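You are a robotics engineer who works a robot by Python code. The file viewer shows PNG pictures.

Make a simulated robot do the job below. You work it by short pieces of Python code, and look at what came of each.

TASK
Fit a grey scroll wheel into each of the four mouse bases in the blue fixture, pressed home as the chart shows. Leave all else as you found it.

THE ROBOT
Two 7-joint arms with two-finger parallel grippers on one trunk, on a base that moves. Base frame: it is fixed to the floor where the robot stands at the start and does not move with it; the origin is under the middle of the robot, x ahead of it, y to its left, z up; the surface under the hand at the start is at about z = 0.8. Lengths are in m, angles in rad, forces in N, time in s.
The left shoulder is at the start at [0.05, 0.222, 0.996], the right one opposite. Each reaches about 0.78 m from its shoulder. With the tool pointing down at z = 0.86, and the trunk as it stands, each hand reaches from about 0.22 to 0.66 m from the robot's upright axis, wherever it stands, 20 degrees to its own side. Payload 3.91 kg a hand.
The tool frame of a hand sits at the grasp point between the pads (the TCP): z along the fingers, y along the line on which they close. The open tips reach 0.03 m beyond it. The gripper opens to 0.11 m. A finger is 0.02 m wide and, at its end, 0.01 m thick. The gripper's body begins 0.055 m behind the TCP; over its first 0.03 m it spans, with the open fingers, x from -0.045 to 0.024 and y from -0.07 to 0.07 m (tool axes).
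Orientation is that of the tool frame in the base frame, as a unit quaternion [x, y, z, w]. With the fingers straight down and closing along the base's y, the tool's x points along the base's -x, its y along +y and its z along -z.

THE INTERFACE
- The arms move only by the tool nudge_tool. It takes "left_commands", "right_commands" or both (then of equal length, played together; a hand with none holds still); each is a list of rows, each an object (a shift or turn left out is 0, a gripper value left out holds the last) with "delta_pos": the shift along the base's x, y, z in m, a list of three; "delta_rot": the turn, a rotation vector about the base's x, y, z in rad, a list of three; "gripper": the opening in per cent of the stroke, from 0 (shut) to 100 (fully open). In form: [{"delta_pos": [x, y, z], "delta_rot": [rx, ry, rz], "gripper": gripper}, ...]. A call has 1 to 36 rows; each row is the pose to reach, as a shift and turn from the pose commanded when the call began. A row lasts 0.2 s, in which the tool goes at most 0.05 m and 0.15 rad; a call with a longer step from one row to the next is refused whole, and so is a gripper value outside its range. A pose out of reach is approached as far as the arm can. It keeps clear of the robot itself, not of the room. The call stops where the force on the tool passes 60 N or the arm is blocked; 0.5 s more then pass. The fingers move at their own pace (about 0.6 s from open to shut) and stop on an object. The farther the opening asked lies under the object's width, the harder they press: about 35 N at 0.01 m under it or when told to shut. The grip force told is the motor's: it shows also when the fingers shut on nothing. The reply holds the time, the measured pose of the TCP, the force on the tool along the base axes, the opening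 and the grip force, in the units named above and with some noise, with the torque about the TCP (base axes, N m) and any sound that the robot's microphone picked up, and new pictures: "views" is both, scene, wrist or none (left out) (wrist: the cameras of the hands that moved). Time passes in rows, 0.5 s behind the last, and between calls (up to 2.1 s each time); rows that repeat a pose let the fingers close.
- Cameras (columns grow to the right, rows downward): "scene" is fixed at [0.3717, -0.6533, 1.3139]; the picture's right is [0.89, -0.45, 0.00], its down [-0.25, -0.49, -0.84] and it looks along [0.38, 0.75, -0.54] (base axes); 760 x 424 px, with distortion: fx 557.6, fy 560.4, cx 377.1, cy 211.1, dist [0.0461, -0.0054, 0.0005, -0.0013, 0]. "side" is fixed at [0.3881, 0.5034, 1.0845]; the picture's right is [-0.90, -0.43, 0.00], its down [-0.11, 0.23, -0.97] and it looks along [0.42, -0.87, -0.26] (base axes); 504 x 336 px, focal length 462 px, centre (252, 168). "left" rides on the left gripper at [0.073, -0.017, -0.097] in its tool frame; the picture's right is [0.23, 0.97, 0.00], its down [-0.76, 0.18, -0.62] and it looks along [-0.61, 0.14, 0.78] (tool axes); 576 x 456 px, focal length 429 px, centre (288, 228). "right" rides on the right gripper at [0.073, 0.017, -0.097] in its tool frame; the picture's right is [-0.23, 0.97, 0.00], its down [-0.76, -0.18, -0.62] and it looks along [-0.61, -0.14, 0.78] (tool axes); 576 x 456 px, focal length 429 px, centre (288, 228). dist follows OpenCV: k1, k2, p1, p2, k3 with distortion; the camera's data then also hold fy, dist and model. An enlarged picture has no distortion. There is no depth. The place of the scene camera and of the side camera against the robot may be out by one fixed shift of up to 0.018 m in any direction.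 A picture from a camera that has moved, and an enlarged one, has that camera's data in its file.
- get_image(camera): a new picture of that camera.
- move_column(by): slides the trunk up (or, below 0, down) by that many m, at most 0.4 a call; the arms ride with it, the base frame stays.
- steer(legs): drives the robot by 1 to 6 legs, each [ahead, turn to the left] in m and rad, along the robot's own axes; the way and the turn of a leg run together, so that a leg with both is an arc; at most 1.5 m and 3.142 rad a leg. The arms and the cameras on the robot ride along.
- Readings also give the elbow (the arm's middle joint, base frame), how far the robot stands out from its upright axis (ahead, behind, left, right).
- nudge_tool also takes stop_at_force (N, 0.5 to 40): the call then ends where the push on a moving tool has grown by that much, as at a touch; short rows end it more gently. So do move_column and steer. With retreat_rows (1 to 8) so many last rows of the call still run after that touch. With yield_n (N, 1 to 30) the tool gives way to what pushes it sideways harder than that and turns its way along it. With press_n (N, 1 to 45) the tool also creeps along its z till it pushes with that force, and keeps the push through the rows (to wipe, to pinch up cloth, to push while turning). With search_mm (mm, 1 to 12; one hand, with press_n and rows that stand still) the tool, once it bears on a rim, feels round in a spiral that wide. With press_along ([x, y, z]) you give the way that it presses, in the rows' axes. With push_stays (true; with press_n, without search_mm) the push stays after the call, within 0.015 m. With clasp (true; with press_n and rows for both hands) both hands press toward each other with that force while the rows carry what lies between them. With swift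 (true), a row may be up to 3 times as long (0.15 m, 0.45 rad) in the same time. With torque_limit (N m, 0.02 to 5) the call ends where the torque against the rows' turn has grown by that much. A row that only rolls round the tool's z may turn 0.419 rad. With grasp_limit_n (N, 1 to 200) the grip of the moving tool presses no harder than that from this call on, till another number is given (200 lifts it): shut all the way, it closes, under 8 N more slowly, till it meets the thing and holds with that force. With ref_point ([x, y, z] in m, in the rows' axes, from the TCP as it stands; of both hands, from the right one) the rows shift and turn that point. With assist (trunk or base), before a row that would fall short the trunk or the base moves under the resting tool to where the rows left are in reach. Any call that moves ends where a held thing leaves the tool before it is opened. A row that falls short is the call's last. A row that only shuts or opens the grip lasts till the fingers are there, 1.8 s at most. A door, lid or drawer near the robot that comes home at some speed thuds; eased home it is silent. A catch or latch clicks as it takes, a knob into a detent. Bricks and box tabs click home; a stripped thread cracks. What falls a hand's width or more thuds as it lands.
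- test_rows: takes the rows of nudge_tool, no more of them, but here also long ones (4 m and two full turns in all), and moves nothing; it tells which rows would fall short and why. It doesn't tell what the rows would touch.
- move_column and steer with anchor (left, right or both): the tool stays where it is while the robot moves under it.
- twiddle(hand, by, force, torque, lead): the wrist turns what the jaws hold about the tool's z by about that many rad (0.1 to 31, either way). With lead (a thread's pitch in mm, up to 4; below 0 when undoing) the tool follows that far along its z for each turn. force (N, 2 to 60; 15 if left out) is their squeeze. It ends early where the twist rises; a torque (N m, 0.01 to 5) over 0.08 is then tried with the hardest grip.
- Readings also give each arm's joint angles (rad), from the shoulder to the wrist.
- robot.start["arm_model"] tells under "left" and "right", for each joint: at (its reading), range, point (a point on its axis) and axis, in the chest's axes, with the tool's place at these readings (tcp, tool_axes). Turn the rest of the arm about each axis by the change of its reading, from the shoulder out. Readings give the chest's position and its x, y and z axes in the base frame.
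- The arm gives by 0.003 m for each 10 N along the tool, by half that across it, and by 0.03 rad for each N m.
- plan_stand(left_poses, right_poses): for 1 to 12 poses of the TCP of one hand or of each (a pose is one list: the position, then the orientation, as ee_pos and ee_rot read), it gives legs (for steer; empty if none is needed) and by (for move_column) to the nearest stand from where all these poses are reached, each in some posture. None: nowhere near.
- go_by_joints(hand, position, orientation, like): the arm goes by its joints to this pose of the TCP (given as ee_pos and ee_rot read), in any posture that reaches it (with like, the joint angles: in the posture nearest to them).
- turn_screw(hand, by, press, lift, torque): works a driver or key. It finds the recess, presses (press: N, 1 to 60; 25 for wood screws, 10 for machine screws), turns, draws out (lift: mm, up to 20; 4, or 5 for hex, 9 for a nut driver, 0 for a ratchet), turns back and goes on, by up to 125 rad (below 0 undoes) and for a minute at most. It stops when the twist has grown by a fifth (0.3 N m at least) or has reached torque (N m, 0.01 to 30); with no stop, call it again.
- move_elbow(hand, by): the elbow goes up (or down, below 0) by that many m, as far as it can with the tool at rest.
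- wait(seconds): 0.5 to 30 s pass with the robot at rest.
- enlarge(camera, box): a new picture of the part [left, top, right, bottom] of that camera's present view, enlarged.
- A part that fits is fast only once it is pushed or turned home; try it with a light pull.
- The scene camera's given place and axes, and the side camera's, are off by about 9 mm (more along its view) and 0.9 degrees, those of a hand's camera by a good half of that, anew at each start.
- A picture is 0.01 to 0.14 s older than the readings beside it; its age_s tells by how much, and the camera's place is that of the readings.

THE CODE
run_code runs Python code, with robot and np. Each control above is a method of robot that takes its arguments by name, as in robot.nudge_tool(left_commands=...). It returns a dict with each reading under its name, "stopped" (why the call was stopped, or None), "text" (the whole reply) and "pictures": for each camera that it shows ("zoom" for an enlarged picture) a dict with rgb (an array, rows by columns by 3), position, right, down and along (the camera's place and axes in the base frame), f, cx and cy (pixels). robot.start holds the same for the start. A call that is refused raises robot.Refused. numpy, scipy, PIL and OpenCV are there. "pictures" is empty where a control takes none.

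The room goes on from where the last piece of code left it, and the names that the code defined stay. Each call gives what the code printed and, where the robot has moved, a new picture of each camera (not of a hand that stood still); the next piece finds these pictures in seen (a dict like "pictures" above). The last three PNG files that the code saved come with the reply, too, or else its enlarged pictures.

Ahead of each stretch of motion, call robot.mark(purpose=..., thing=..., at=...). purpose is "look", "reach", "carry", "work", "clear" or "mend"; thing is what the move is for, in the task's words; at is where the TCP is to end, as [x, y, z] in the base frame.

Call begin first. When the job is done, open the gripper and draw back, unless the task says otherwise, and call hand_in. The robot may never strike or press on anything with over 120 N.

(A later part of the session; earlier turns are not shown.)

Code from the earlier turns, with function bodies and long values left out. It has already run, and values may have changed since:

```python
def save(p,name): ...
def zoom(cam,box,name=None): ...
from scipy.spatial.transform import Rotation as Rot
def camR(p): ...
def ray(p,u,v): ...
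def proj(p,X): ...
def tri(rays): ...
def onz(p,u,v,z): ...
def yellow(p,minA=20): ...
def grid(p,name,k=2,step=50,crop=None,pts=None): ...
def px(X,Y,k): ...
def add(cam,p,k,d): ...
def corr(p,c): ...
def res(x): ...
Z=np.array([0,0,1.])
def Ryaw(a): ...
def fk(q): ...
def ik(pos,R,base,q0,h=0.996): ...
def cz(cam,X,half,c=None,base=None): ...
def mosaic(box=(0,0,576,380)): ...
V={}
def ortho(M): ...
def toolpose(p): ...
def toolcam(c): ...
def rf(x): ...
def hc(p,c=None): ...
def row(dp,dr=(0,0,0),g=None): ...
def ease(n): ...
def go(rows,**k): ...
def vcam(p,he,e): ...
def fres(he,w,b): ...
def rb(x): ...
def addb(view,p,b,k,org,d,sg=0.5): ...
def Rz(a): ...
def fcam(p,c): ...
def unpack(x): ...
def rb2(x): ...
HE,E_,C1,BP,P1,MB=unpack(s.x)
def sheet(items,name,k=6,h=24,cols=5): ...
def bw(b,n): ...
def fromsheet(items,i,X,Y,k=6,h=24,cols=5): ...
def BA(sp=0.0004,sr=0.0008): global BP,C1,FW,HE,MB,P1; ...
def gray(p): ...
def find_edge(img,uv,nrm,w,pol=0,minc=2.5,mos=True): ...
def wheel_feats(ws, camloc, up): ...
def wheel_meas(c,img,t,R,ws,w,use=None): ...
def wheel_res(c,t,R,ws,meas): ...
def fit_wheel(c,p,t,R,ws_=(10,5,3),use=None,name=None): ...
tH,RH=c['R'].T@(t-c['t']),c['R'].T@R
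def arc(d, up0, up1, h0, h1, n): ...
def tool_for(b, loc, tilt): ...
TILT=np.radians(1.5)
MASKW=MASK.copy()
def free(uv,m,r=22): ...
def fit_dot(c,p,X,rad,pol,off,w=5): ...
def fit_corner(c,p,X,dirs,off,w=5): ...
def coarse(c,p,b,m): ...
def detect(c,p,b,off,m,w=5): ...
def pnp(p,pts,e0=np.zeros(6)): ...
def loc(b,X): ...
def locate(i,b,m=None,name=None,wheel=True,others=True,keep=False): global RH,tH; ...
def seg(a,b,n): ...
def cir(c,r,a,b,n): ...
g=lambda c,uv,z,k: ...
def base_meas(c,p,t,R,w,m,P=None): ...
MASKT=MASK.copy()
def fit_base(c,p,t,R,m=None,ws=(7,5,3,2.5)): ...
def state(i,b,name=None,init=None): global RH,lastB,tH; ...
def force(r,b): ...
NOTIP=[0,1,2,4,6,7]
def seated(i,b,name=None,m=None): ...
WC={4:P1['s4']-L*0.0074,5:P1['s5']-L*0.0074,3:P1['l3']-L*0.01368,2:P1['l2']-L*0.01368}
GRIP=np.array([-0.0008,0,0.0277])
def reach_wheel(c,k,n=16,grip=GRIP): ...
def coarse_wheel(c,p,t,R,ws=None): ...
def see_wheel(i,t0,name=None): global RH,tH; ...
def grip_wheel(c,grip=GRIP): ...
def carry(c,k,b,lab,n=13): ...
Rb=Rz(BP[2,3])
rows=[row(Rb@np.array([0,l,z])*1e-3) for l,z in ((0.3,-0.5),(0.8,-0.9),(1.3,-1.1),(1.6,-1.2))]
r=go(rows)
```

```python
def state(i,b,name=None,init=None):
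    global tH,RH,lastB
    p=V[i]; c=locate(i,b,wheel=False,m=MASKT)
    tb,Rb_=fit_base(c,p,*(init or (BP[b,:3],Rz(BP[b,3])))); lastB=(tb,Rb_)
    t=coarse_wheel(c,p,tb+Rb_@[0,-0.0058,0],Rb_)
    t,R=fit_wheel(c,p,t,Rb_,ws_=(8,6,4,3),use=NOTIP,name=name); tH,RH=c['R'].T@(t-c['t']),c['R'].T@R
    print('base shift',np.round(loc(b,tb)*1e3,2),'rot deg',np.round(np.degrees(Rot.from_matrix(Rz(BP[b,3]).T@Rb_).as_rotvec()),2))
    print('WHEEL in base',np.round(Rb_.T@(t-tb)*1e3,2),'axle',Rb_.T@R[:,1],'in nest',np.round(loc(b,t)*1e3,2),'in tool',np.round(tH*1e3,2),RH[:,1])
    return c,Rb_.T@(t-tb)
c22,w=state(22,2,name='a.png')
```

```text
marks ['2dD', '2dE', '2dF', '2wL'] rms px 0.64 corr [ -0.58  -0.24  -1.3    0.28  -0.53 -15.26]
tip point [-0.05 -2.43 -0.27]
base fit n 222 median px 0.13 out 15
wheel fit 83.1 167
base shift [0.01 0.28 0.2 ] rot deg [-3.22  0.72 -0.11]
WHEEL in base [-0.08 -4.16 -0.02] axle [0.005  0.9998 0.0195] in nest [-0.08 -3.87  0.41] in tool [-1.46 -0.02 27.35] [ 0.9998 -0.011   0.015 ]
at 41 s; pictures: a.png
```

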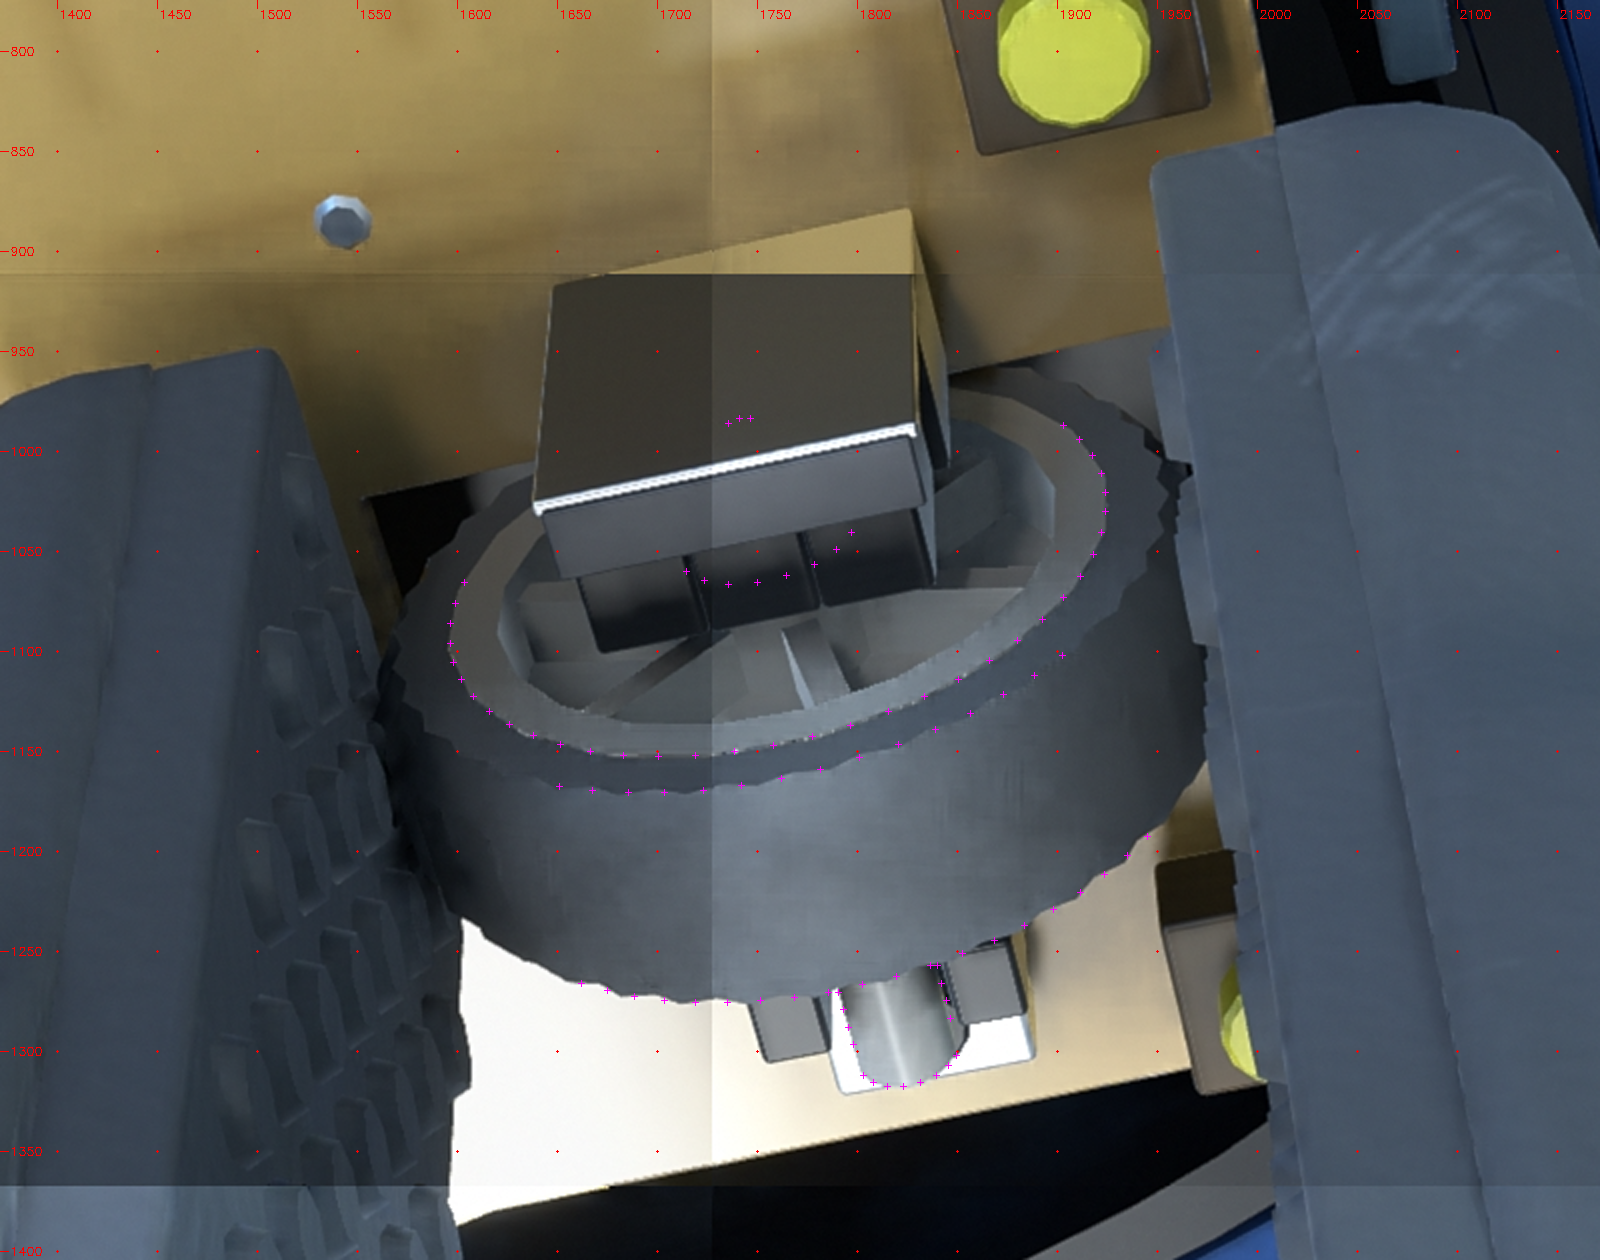

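```python
robot.mark(purpose='work',thing='grey scroll wheel in base 3, light pull to check the fit',at=[float(a) for a in tool_for(2,[0,-0.005,0],TILT)[0]])
rows=[row(Rb@np.array([0,-9.7*e,1.4*e*e])*1e-3) for e in ease(7)]
r=go(rows); force(r,2)
V[23]=mosaic(); c23,w=state(23,2,name='a.png')
```

```text
clock: 42.4
right_ee_pos: [0.6305, -0.1885, 0.8577]
right_ee_rot: [0.57, 0.821, -0.01, -0.008]
right_ft_force: [0.3, 2.0, 2.6]
right_wrist_torque: [0.06, 0.01, -0.03]
right_gripper_width: 0.0216
right_gripper_force: 20.8
right_joint angles: [1.876, 1.295, -1.747, 1.97, -1.435, 1.665, -0.96]
right_elbow: [0.4581, -0.4121, 1.0253]
right joints allow a turn about the tool's z of: [3.84, -1.92]
chest position: [0.1697, 0.0264, 0.9967]
force f,l,z [0.97 1.77 2.6 ]
marks ['2dD', '2dE', '2dF'] rms px 0.19 corr [ -0.93  -1.13  -2.18   0.18  -0.68 -22.62]
tip point [-0.2  -3.15 -1.62]
base fit n 218 median px 0.14 out 16
wheel fit 74.8 163
base shift [-0.13 -0.46 -1.1 ] rot deg [-0.36  1.35 -0.52]
WHEEL in base [-0.05 -4.13  0.15] axle [-0.0017  1.     -0.0089] in nest [-0.22 -4.59 -0.92] in tool [-1.44 -0.01 27.3 ] [ 0.9998 -0.0112  0.0156]
at 42 s; pictures: scene, side, a.png
```

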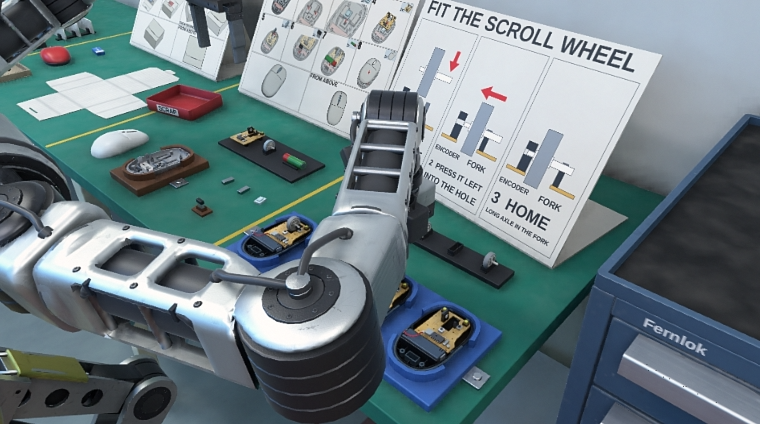

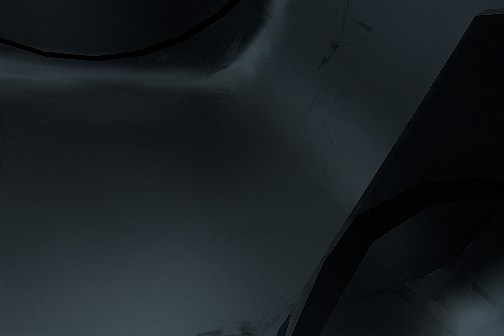

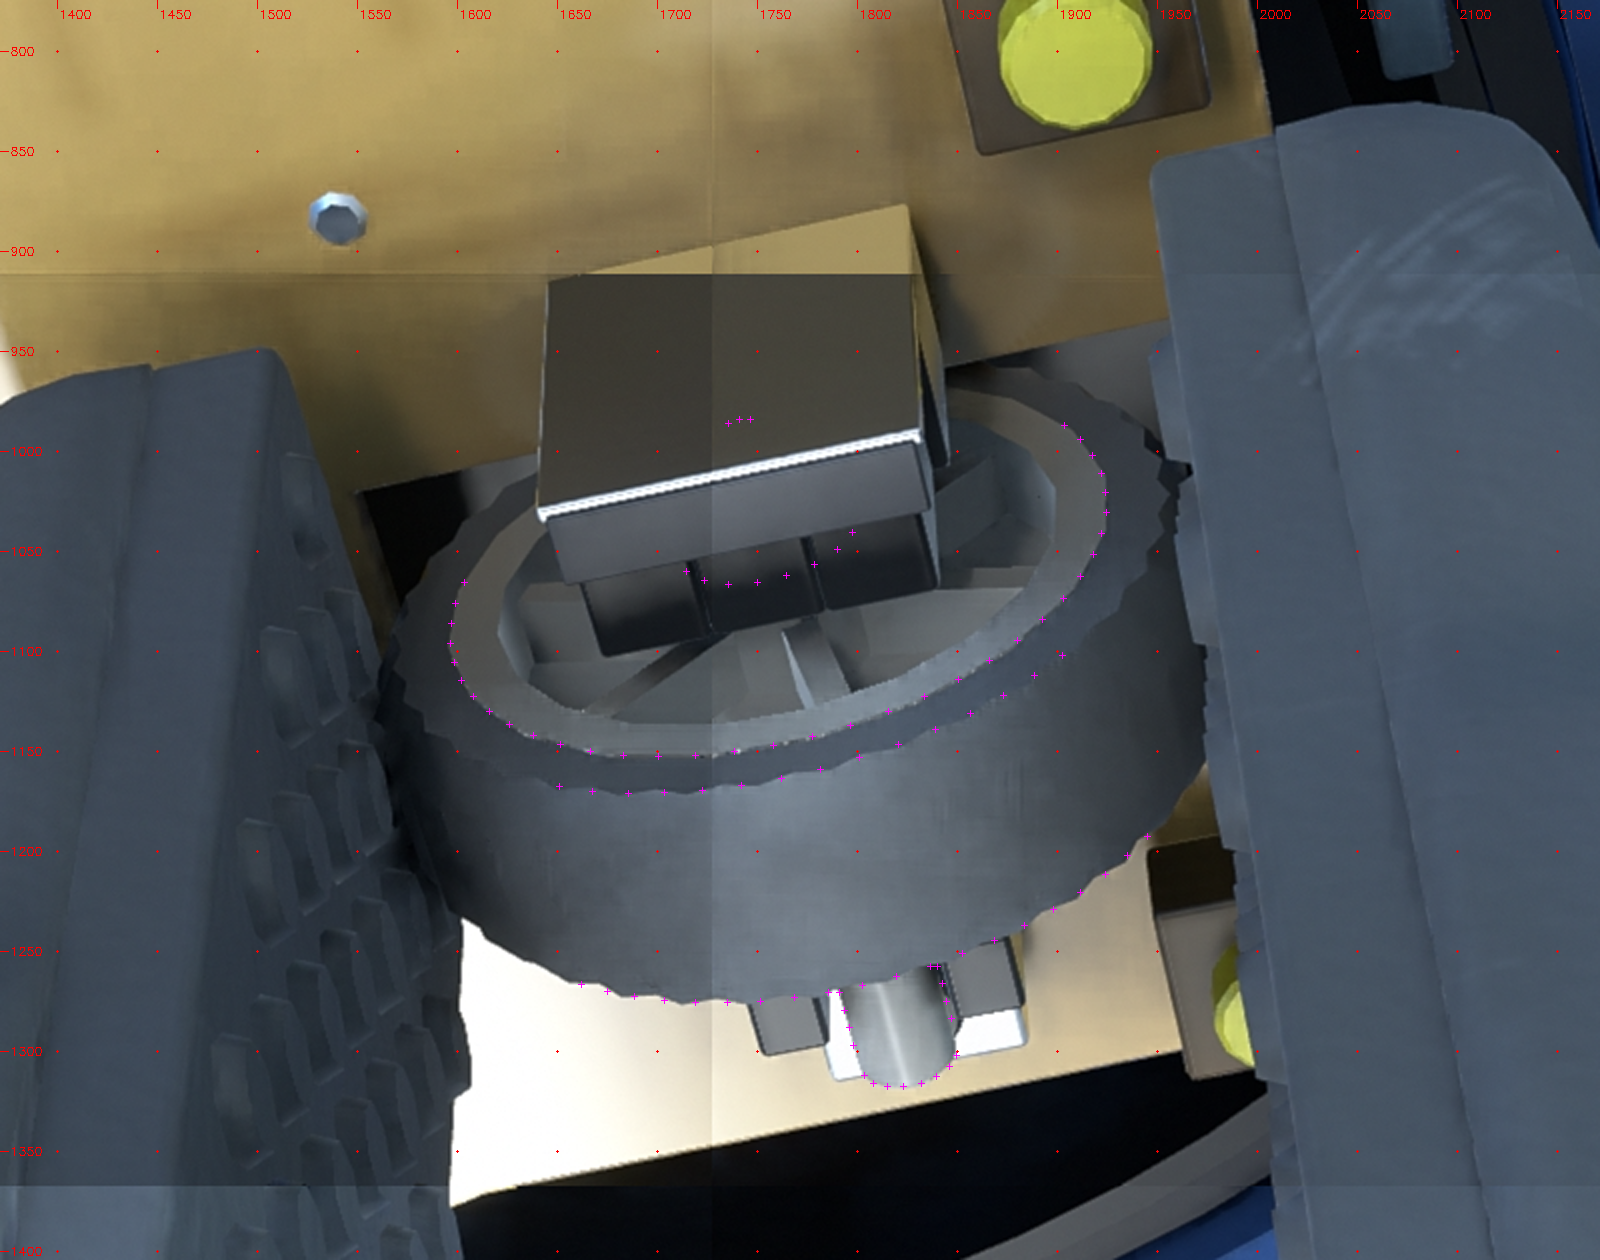

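```python
def release(b,dl=0.7,dz=0.6,lab='grey scroll wheel',at=None):
    robot.mark(purpose='clear',thing=lab,at=[float(a) for a in (tool_for(b,[0,-0.0042,0.018],TILT)[0] if at is None else at)])
    d0=Rz(BP[b,3])@np.array([0,dl,dz])*1e-3
    return go([row(d0),row(d0*1.05,g=28),row(d0*1.1,g=28)]+[row(d0*1.1+Z*0.018*e,g=28+4*e) for e in ease(4)])
r=release(2,lab='grey scroll wheel in base 3')
V[24]=mosaic(); c24=seated(24,2,'a.png')
```

```text
clock: 44.4
right_ee_pos: [0.6312, -0.1898, 0.8747]
right_ee_rot: [0.57, 0.821, -0.01, -0.007]
right_ft_force: [-1.0, 0.8, -0.4]
right_wrist_torque: [0.0, 0.01, 0.0]
right_gripper_width: 0.0337
right_gripper_force: 0.1
right_joint angles: [1.901, 1.288, -1.717, 1.958, -1.407, 1.714, -0.958]
right_elbow: [0.4577, -0.4129, 1.0265]
right joints allow a turn about the tool's z of: [3.84, -1.92]
chest position: [0.1698, 0.0261, 0.9968]
marks ['2dC', '2dD', '2dE', '2dF', '2sFL', '3dA', '3dB', '3dC', '3dD', '3dE', '3wL'] rms px 0.37 corr [-1.28  0.66 -0.49  2.25 -0.13  1.46]
tip point [-0.55 -2.95 17.52]
base fit n 251 median px 0.13 out 9
wheel fit 71.7 164
base shift [ 0.   -0.01 -0.1 ] rot deg [-0.09  0.11  0.02]
WHEEL in base [-0.02 -4.14  0.24] axle [-0.0042  1.     -0.0083]
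at 44 s; pictures: scene, right, side, a.png
```

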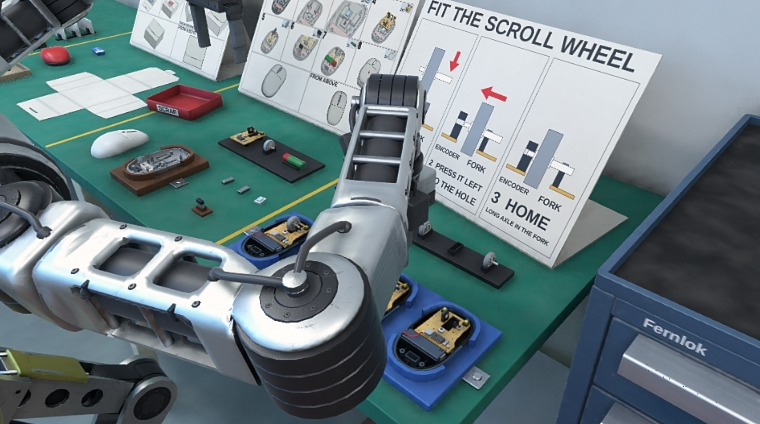

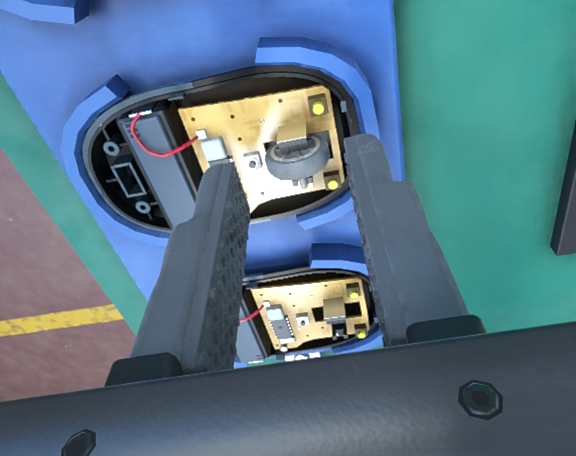

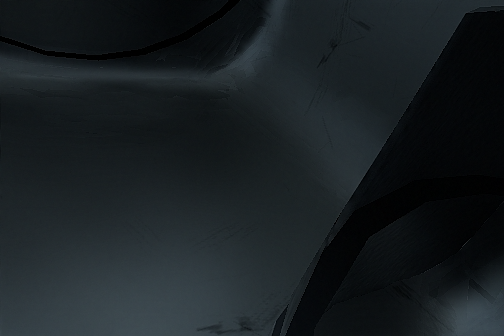

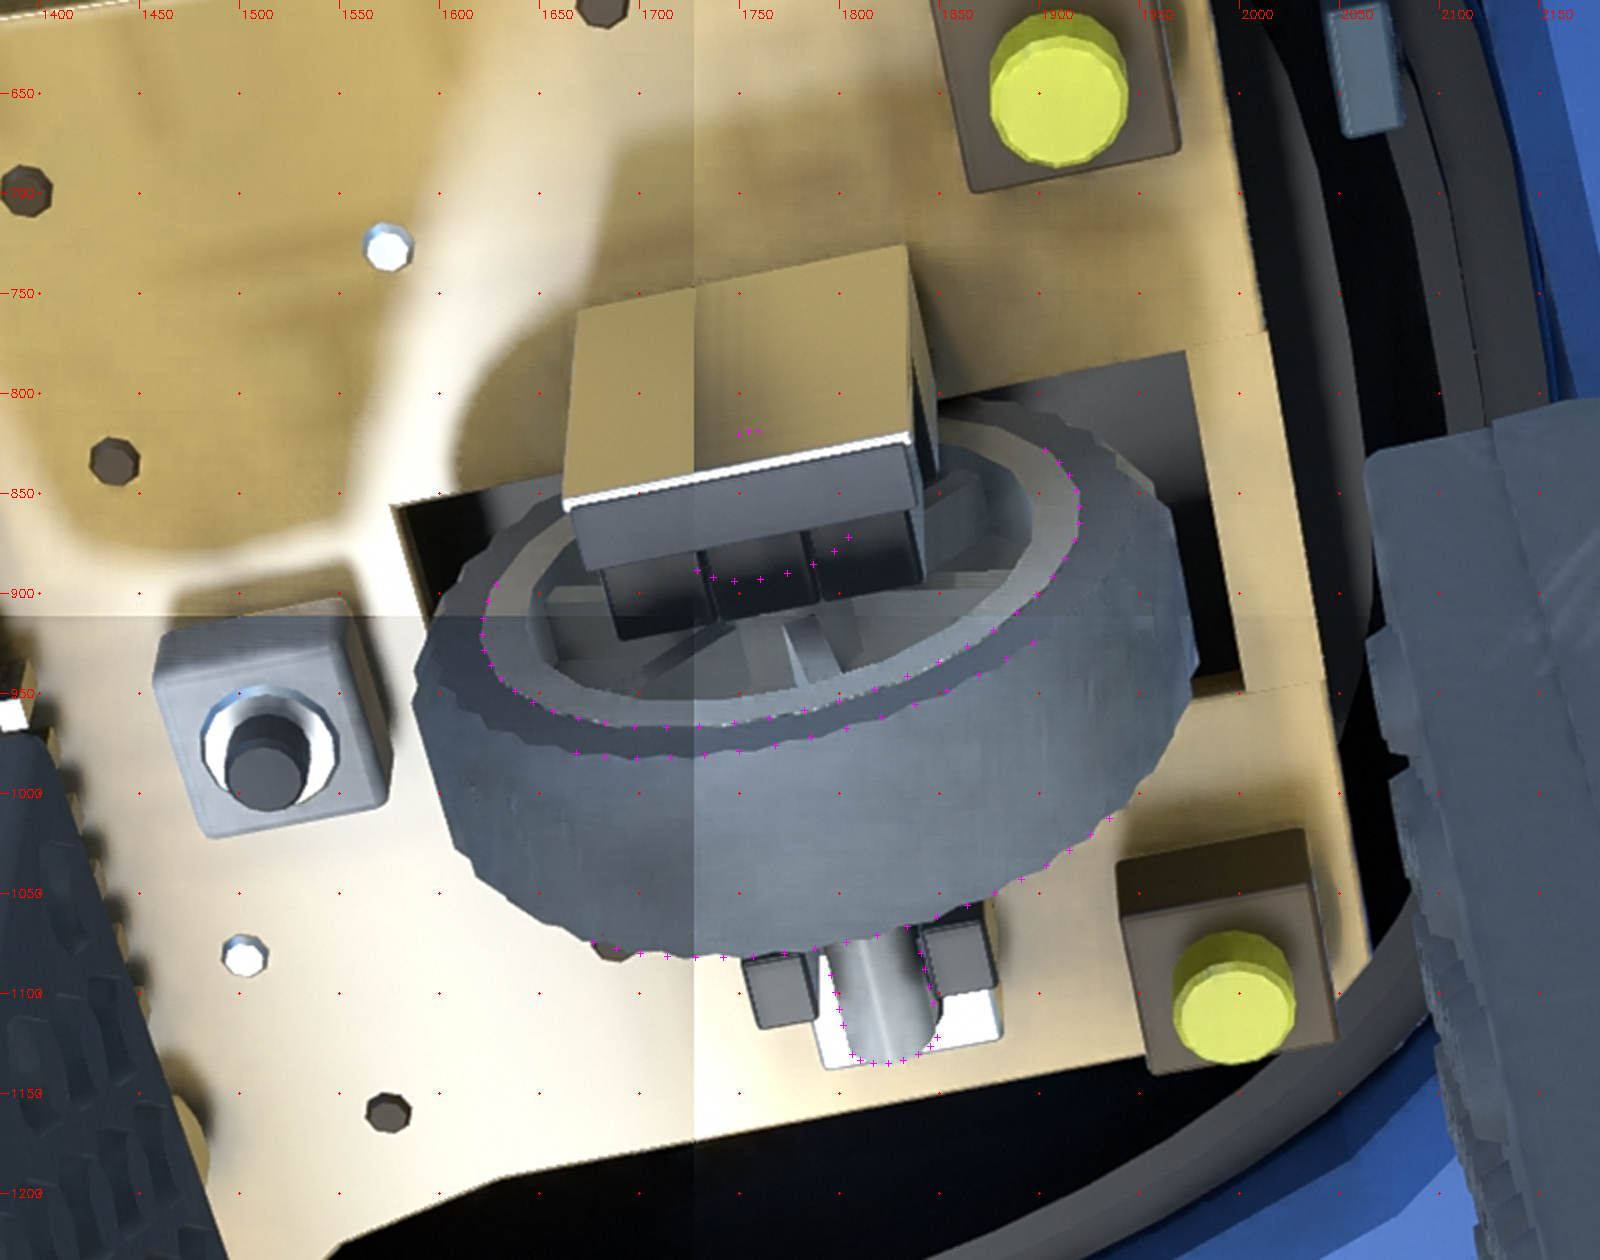

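```python
r=reach_wheel(c24,5,n=14)
V[25]=mosaic(); c25=see_wheel(25,WC[5],'a.png')
```

```text
clock: 47.4
right_ee_pos: [0.7755, -0.2071, 0.851]
right_ee_rot: [0.575, 0.818, -0.001, 0.001]
right_ft_force: [-0.6, -0.8, -0.2]
right_wrist_torque: [-0.04, 0.0, 0.0]
right_gripper_width: 0.0337
right_gripper_force: 0.1
right_joint angles: [1.785, 0.972, -1.761, 1.262, -1.454, 1.597, -1.344]
right_elbow: [0.5227, -0.3444, 1.0311]
right joints allow a turn about the tool's z of: [4.363, -1.571]
chest position: [0.1698, 0.0261, 0.9967]
wheel fit 59.2 188
wheel world [ 0.7758 -0.2063  0.822 ] [-0.3461  0.9382  0.0036] in tool [-0.21 -0.32 30.38] [ 1.     -0.0062 -0.0041]
at 47 s; pictures: scene, right, side, a.png
```

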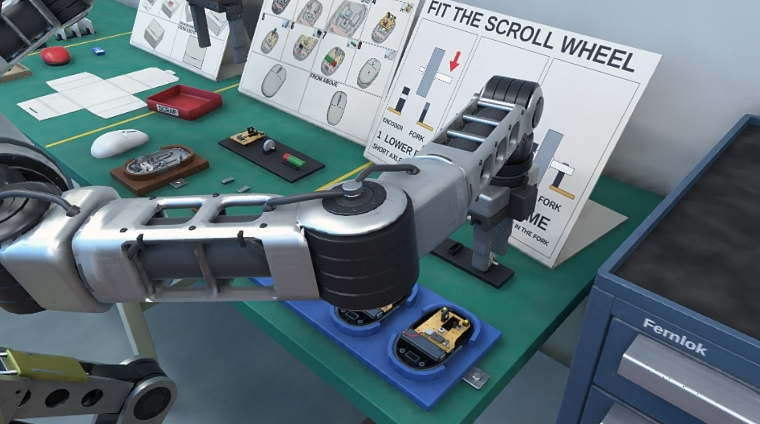

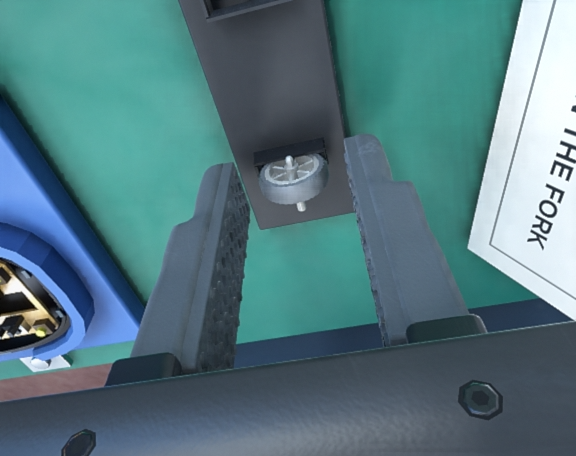

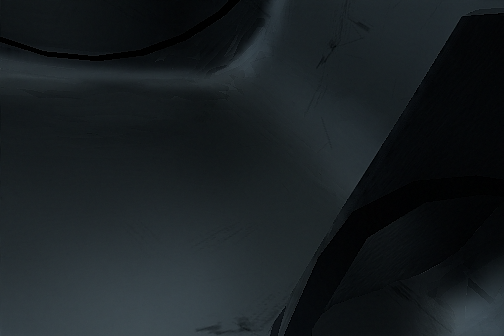

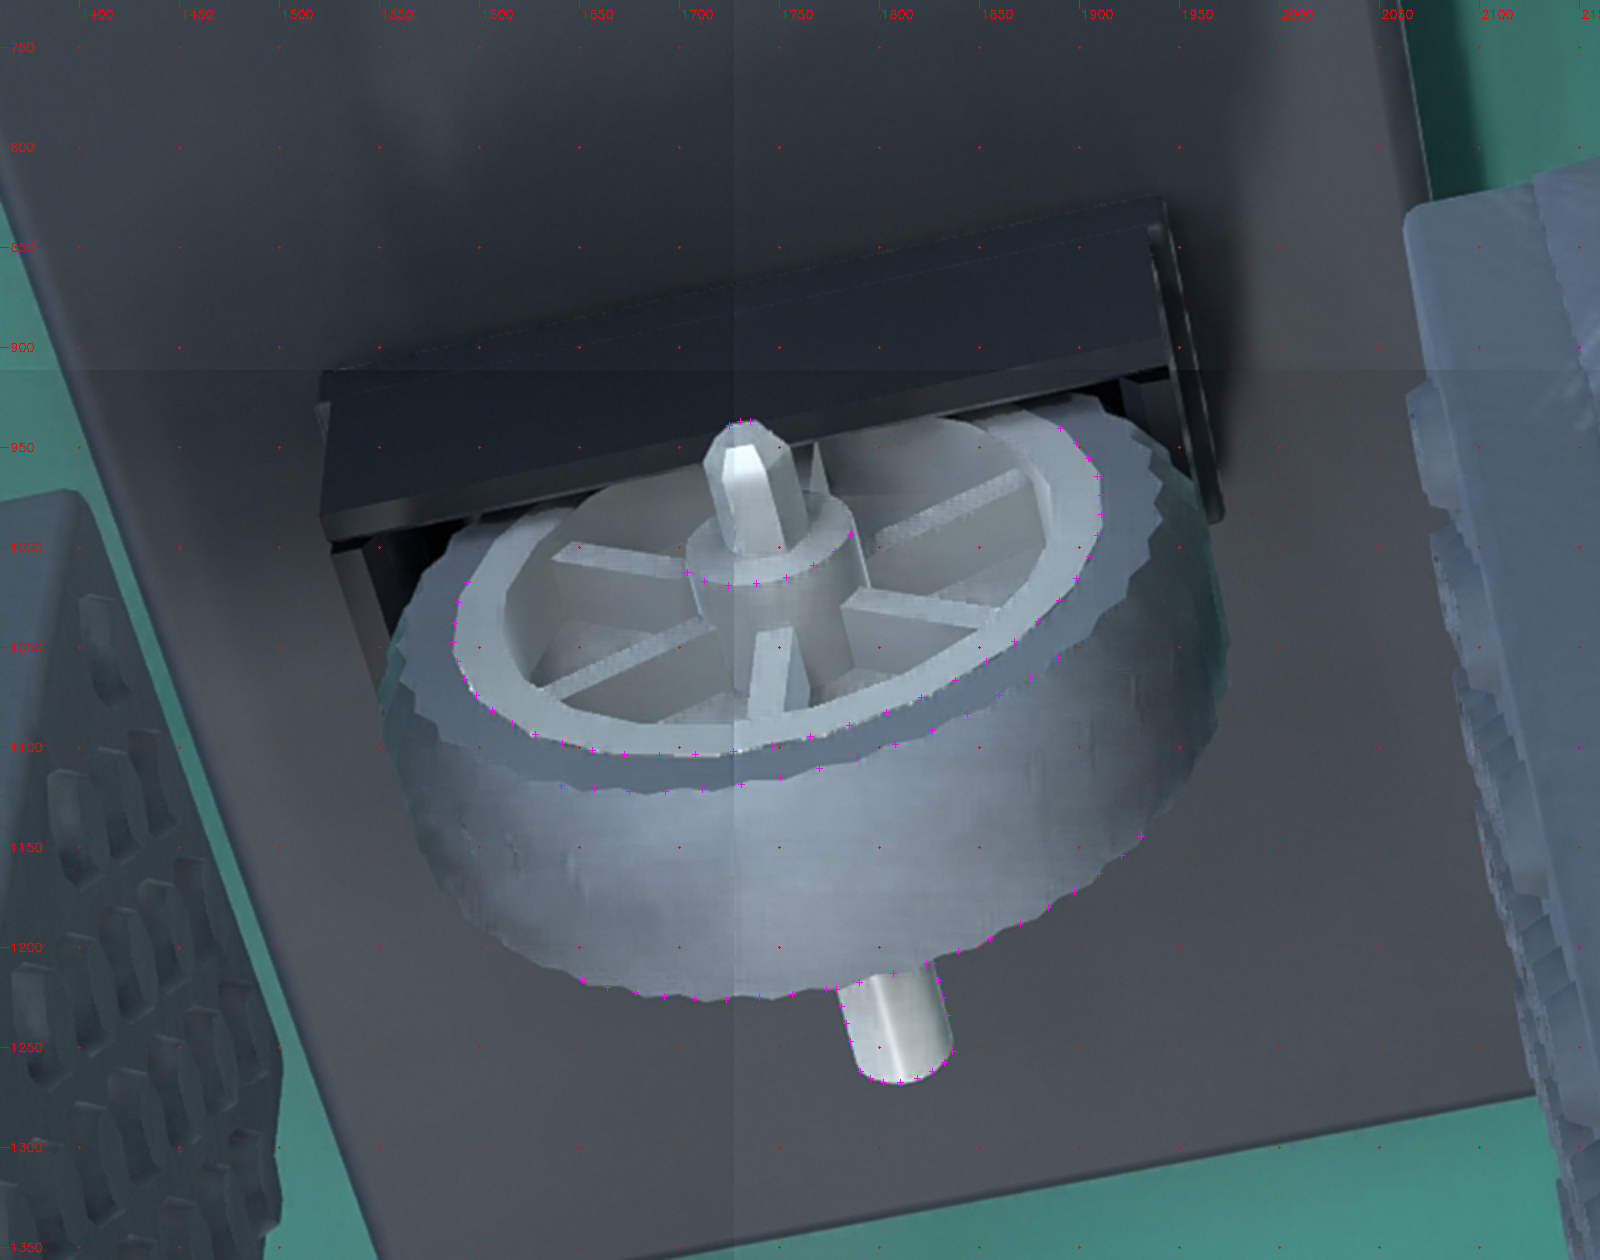

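```python
def grip_wheel(c,grip=GRIP):
    d=c['R']@((tH-grip)*[0.85,0.8,1]); return go([row(d*.35,g=30),row(d*.8,g=27),row(d,g=27),row(d,g=0)],grasp_limit_n=34)
r=grip_wheel(c25)
V[26]=mosaic(); c26=see_wheel(26,WC[5],'a.png')
```

```text
clock: 48.7
right_ee_pos: [0.7751, -0.2042, 0.8484]
right_ee_rot: [0.575, 0.818, -0.001, 0.001]
right_ft_force: [-0.2, -1.1, -0.2]
right_wrist_torque: [0.01, 0.05, -0.01]
right_gripper_width: 0.0215
right_gripper_force: 35.5
right_joint angles: [1.78, 0.974, -1.761, 1.269, -1.456, 1.592, -1.34]
right_elbow: [0.5224, -0.3455, 1.0303]
right joints allow a turn about the tool's z of: [4.363, -1.571]
chest position: [0.1698, 0.0261, 0.9967]
wheel fit 58.4 183
wheel world [ 0.7764 -0.2053  0.8224] [-0.3451  0.9386  0.002 ] in tool [-0.97 -0.01 27.65] [ 1.     -0.0055 -0.0034]
at 49 s; pictures: scene, right, side, a.png
```

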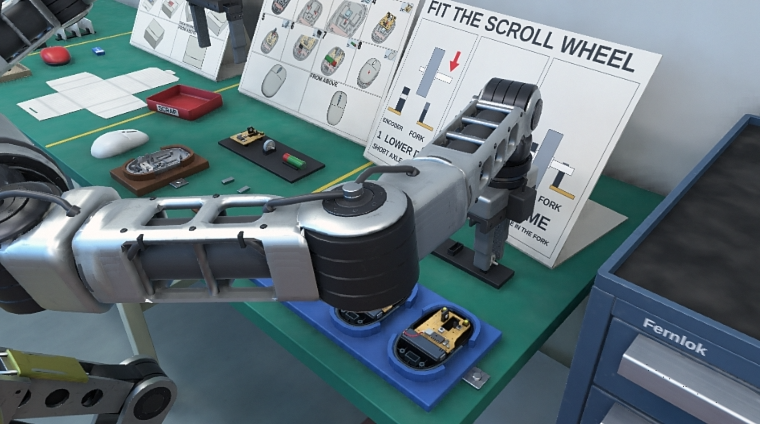

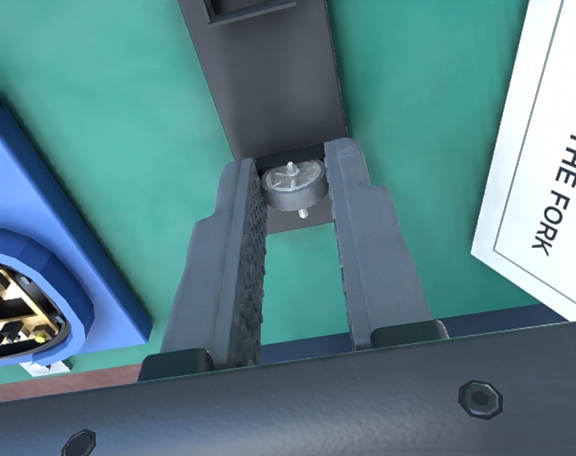

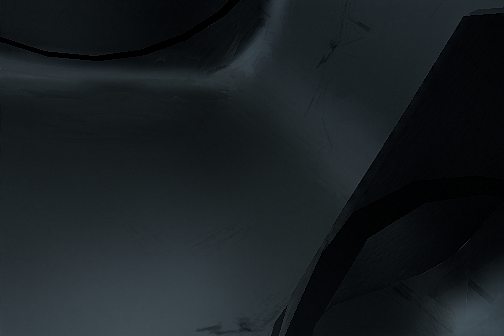

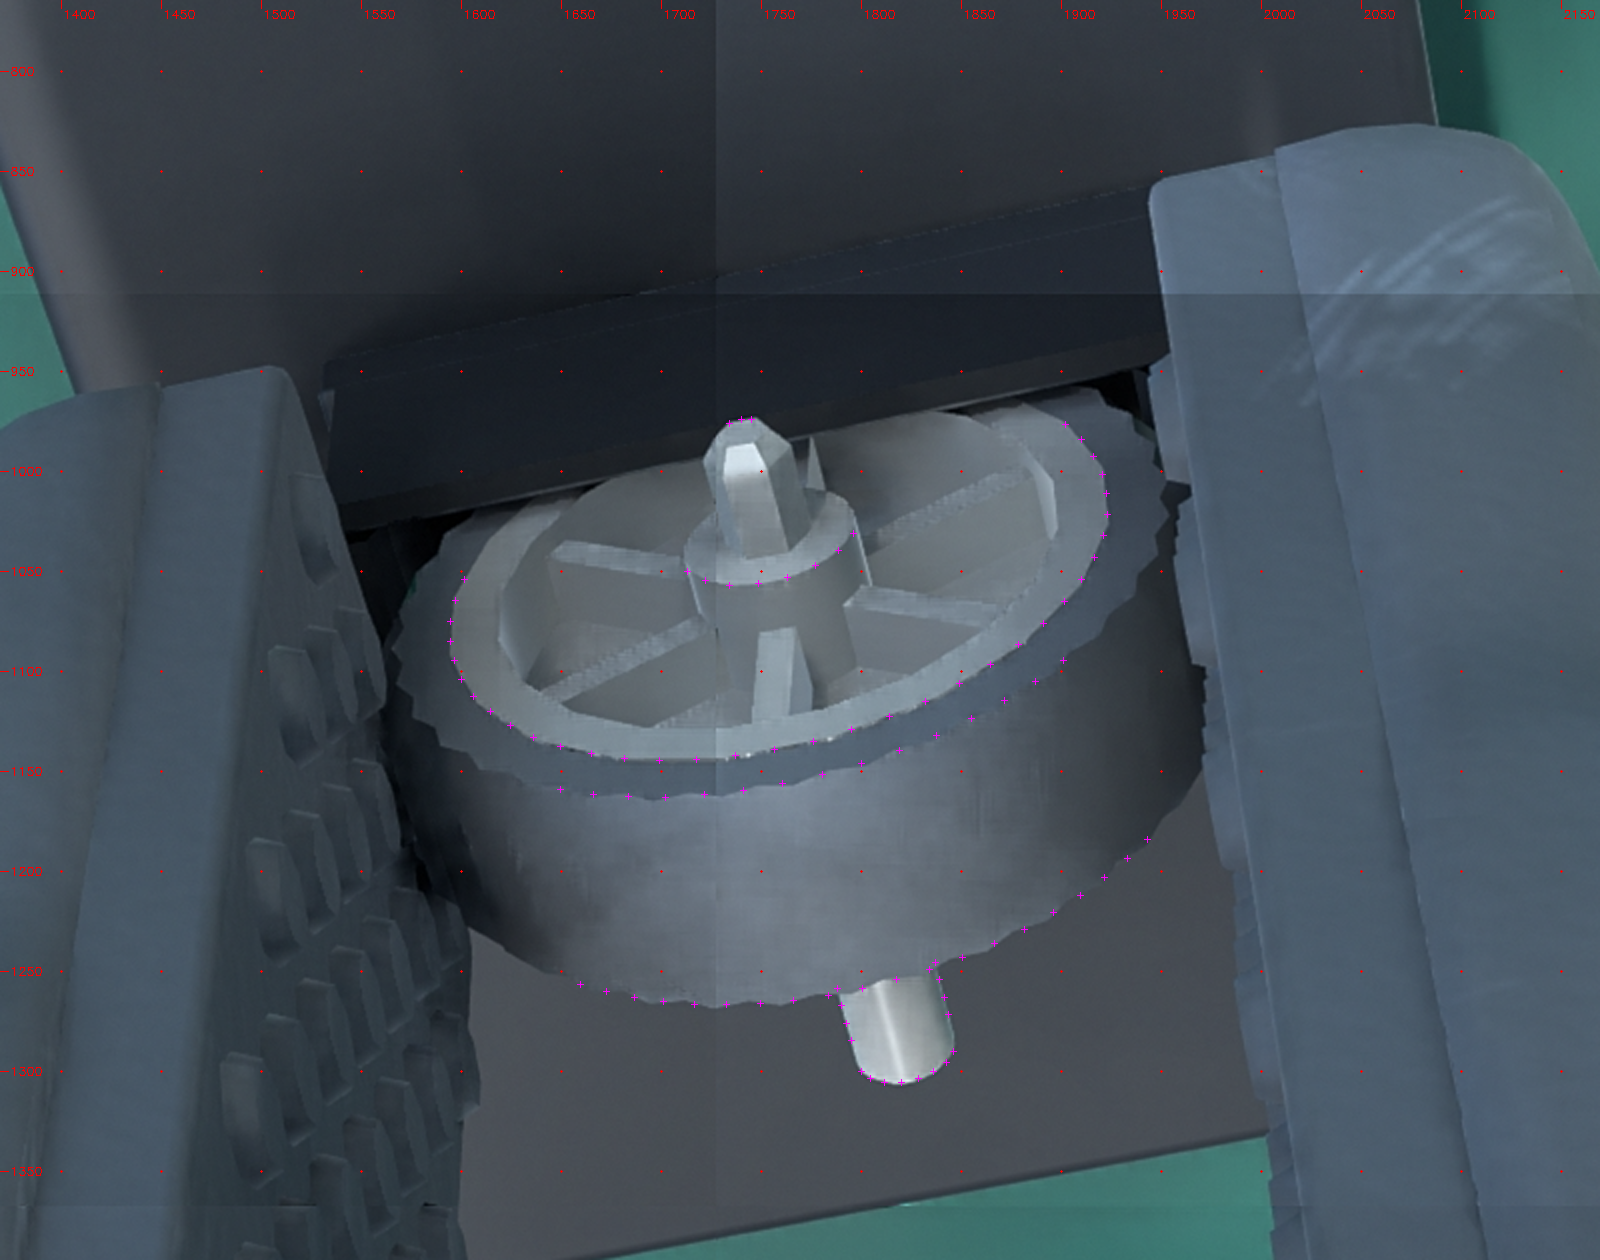

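```python
r=carry(c26,5,3,'grey scroll wheel to mouse base 4')
V[27]=mosaic(); c27,w=locate(27,3,name='a.png')
tb,Rb_=fit_base(c27,V[27],BP[3,:3],Rz(BP[3,3]),MASKW); print(Rb_.T@(c27['t']+c27['R']@tH-tb)*1e3)
```

```text
clock: 51.8
right_ee_pos: [0.6665, -0.2828, 0.8725]
right_ee_rot: [0.57, 0.822, -0.01, -0.003]
right_ft_force: [-0.2, 0.2, -0.1]
right_wrist_torque: [0.0, -0.03, -0.04]
right_gripper_width: 0.0215
right_gripper_force: 35.2
right_joint angles: [1.93, 1.414, -1.756, 1.747, -1.484, 1.747, -1.299]
right_elbow: [0.4276, -0.4312, 1.0169]
right joints allow a turn about the tool's z of: [4.189, -1.571]
chest position: [0.1698, 0.0261, 0.9963]
marks ['3dC', '3dD', '3dE', '3dF', '3wL', '3sFL'] rms px 0.31 corr [-0.04  0.31 -0.61  0.13 -0.26 -0.31]
tip point [ 0.2  -8.25 14.84]
wheel fit 63.5 187
wheel in base [ 0.19 -9.23 15.17] axle [-0.0102  0.9999  0.0021] in tool [-0.98 -0.02 27.66] [ 1.     -0.0051 -0.0041]
base fit n 236 median px 0.11 out 2
[ 0.156  -9.207  15.2771]
at 52 s; pictures: scene, right, side, a.png
```

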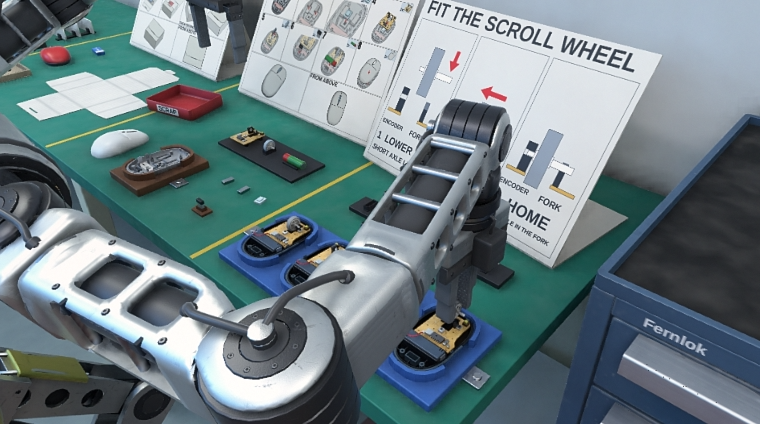

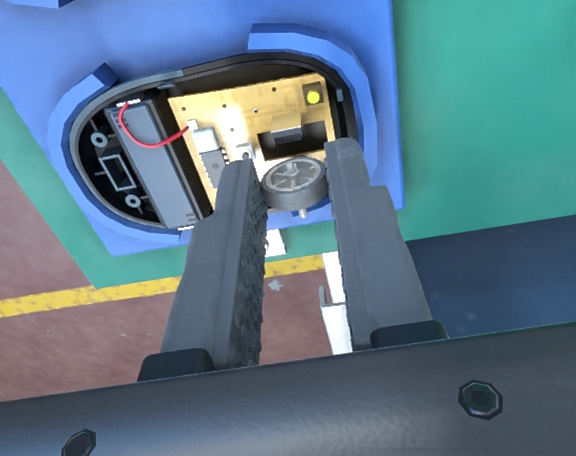

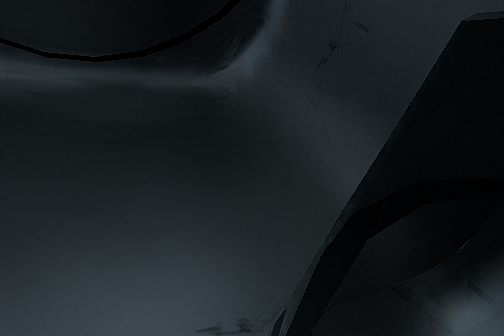

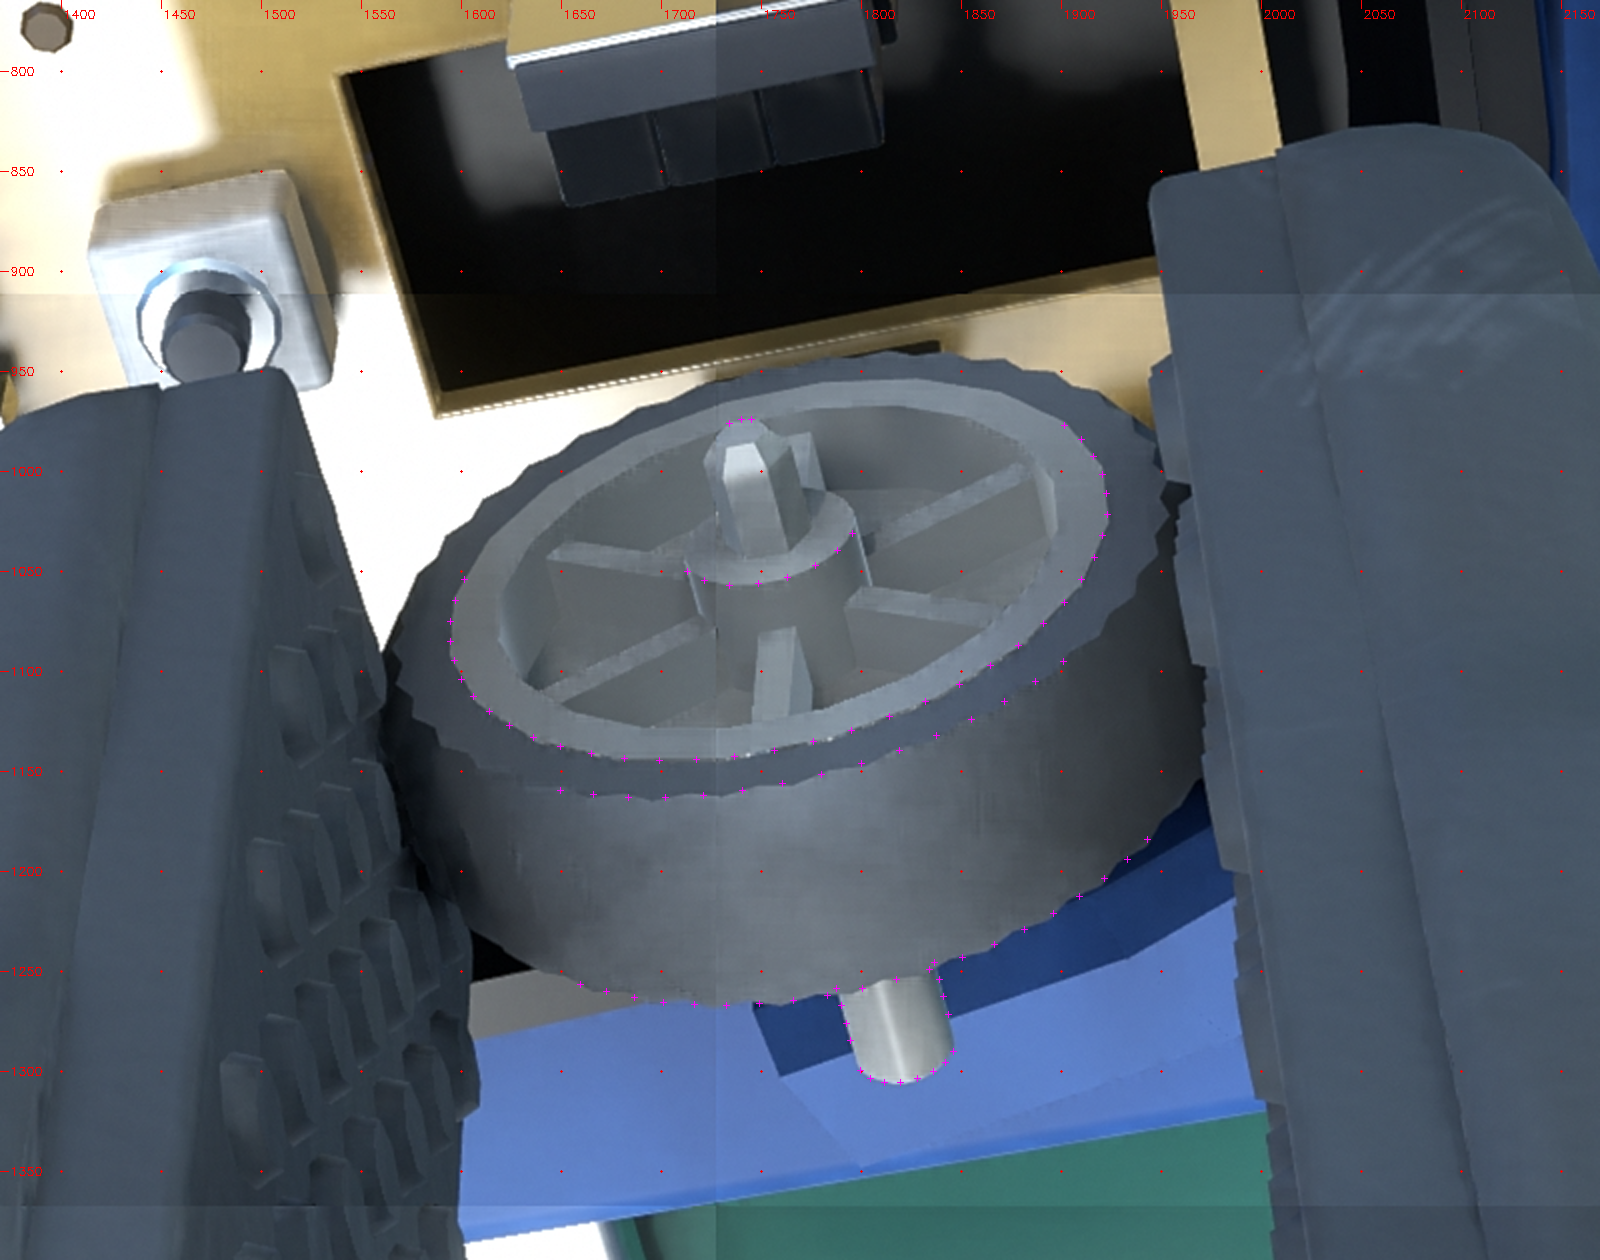

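```python
Rb=Rz(BP[3,3]); d=Rb@np.array([-0.1,0.35,-8.3])*1e-3
r=go([row([d[0]*min(1,2*e),d[1]*min(1,2*e),d[2]*e],[0,0,-0.008*e]) for e in ease(5)],stop_at_force=4)
V[28]=mosaic(); c28,w=locate(28,3,name='a.png')
```

```text
clock: 53.1
right_ee_pos: [0.6644, -0.2811, 0.8637]
right_ee_rot: [0.574, 0.819, -0.009, -0.004]
right_ft_force: [-0.4, 0.1, -0.9]
right_wrist_torque: [-0.01, 0.01, 0.01]
right_gripper_width: 0.0215
right_gripper_force: 34.8
right_joint angles: [1.909, 1.417, -1.763, 1.758, -1.491, 1.721, -1.285]
right_elbow: [0.4258, -0.4309, 1.015]
right joints allow a turn about the tool's z of: [4.189, -1.571]
chest position: [0.1698, 0.0261, 0.9963]
marks ['3dC', '3dD', '3dE', '3dF', '3wL'] rms px 0.42 corr [-0.17 -0.3  -0.6   0.18 -0.27 -0.72]
tip point [ 0.32 -6.88  5.21]
wheel fit 66.5 185
wheel in base [ 0.31 -7.81  5.64] axle [-0.0013  1.      0.0013] in tool [-0.93 -0.01 27.57] [ 1.     -0.0053 -0.0041]
at 53 s; pictures: scene, right, side, a.png
```

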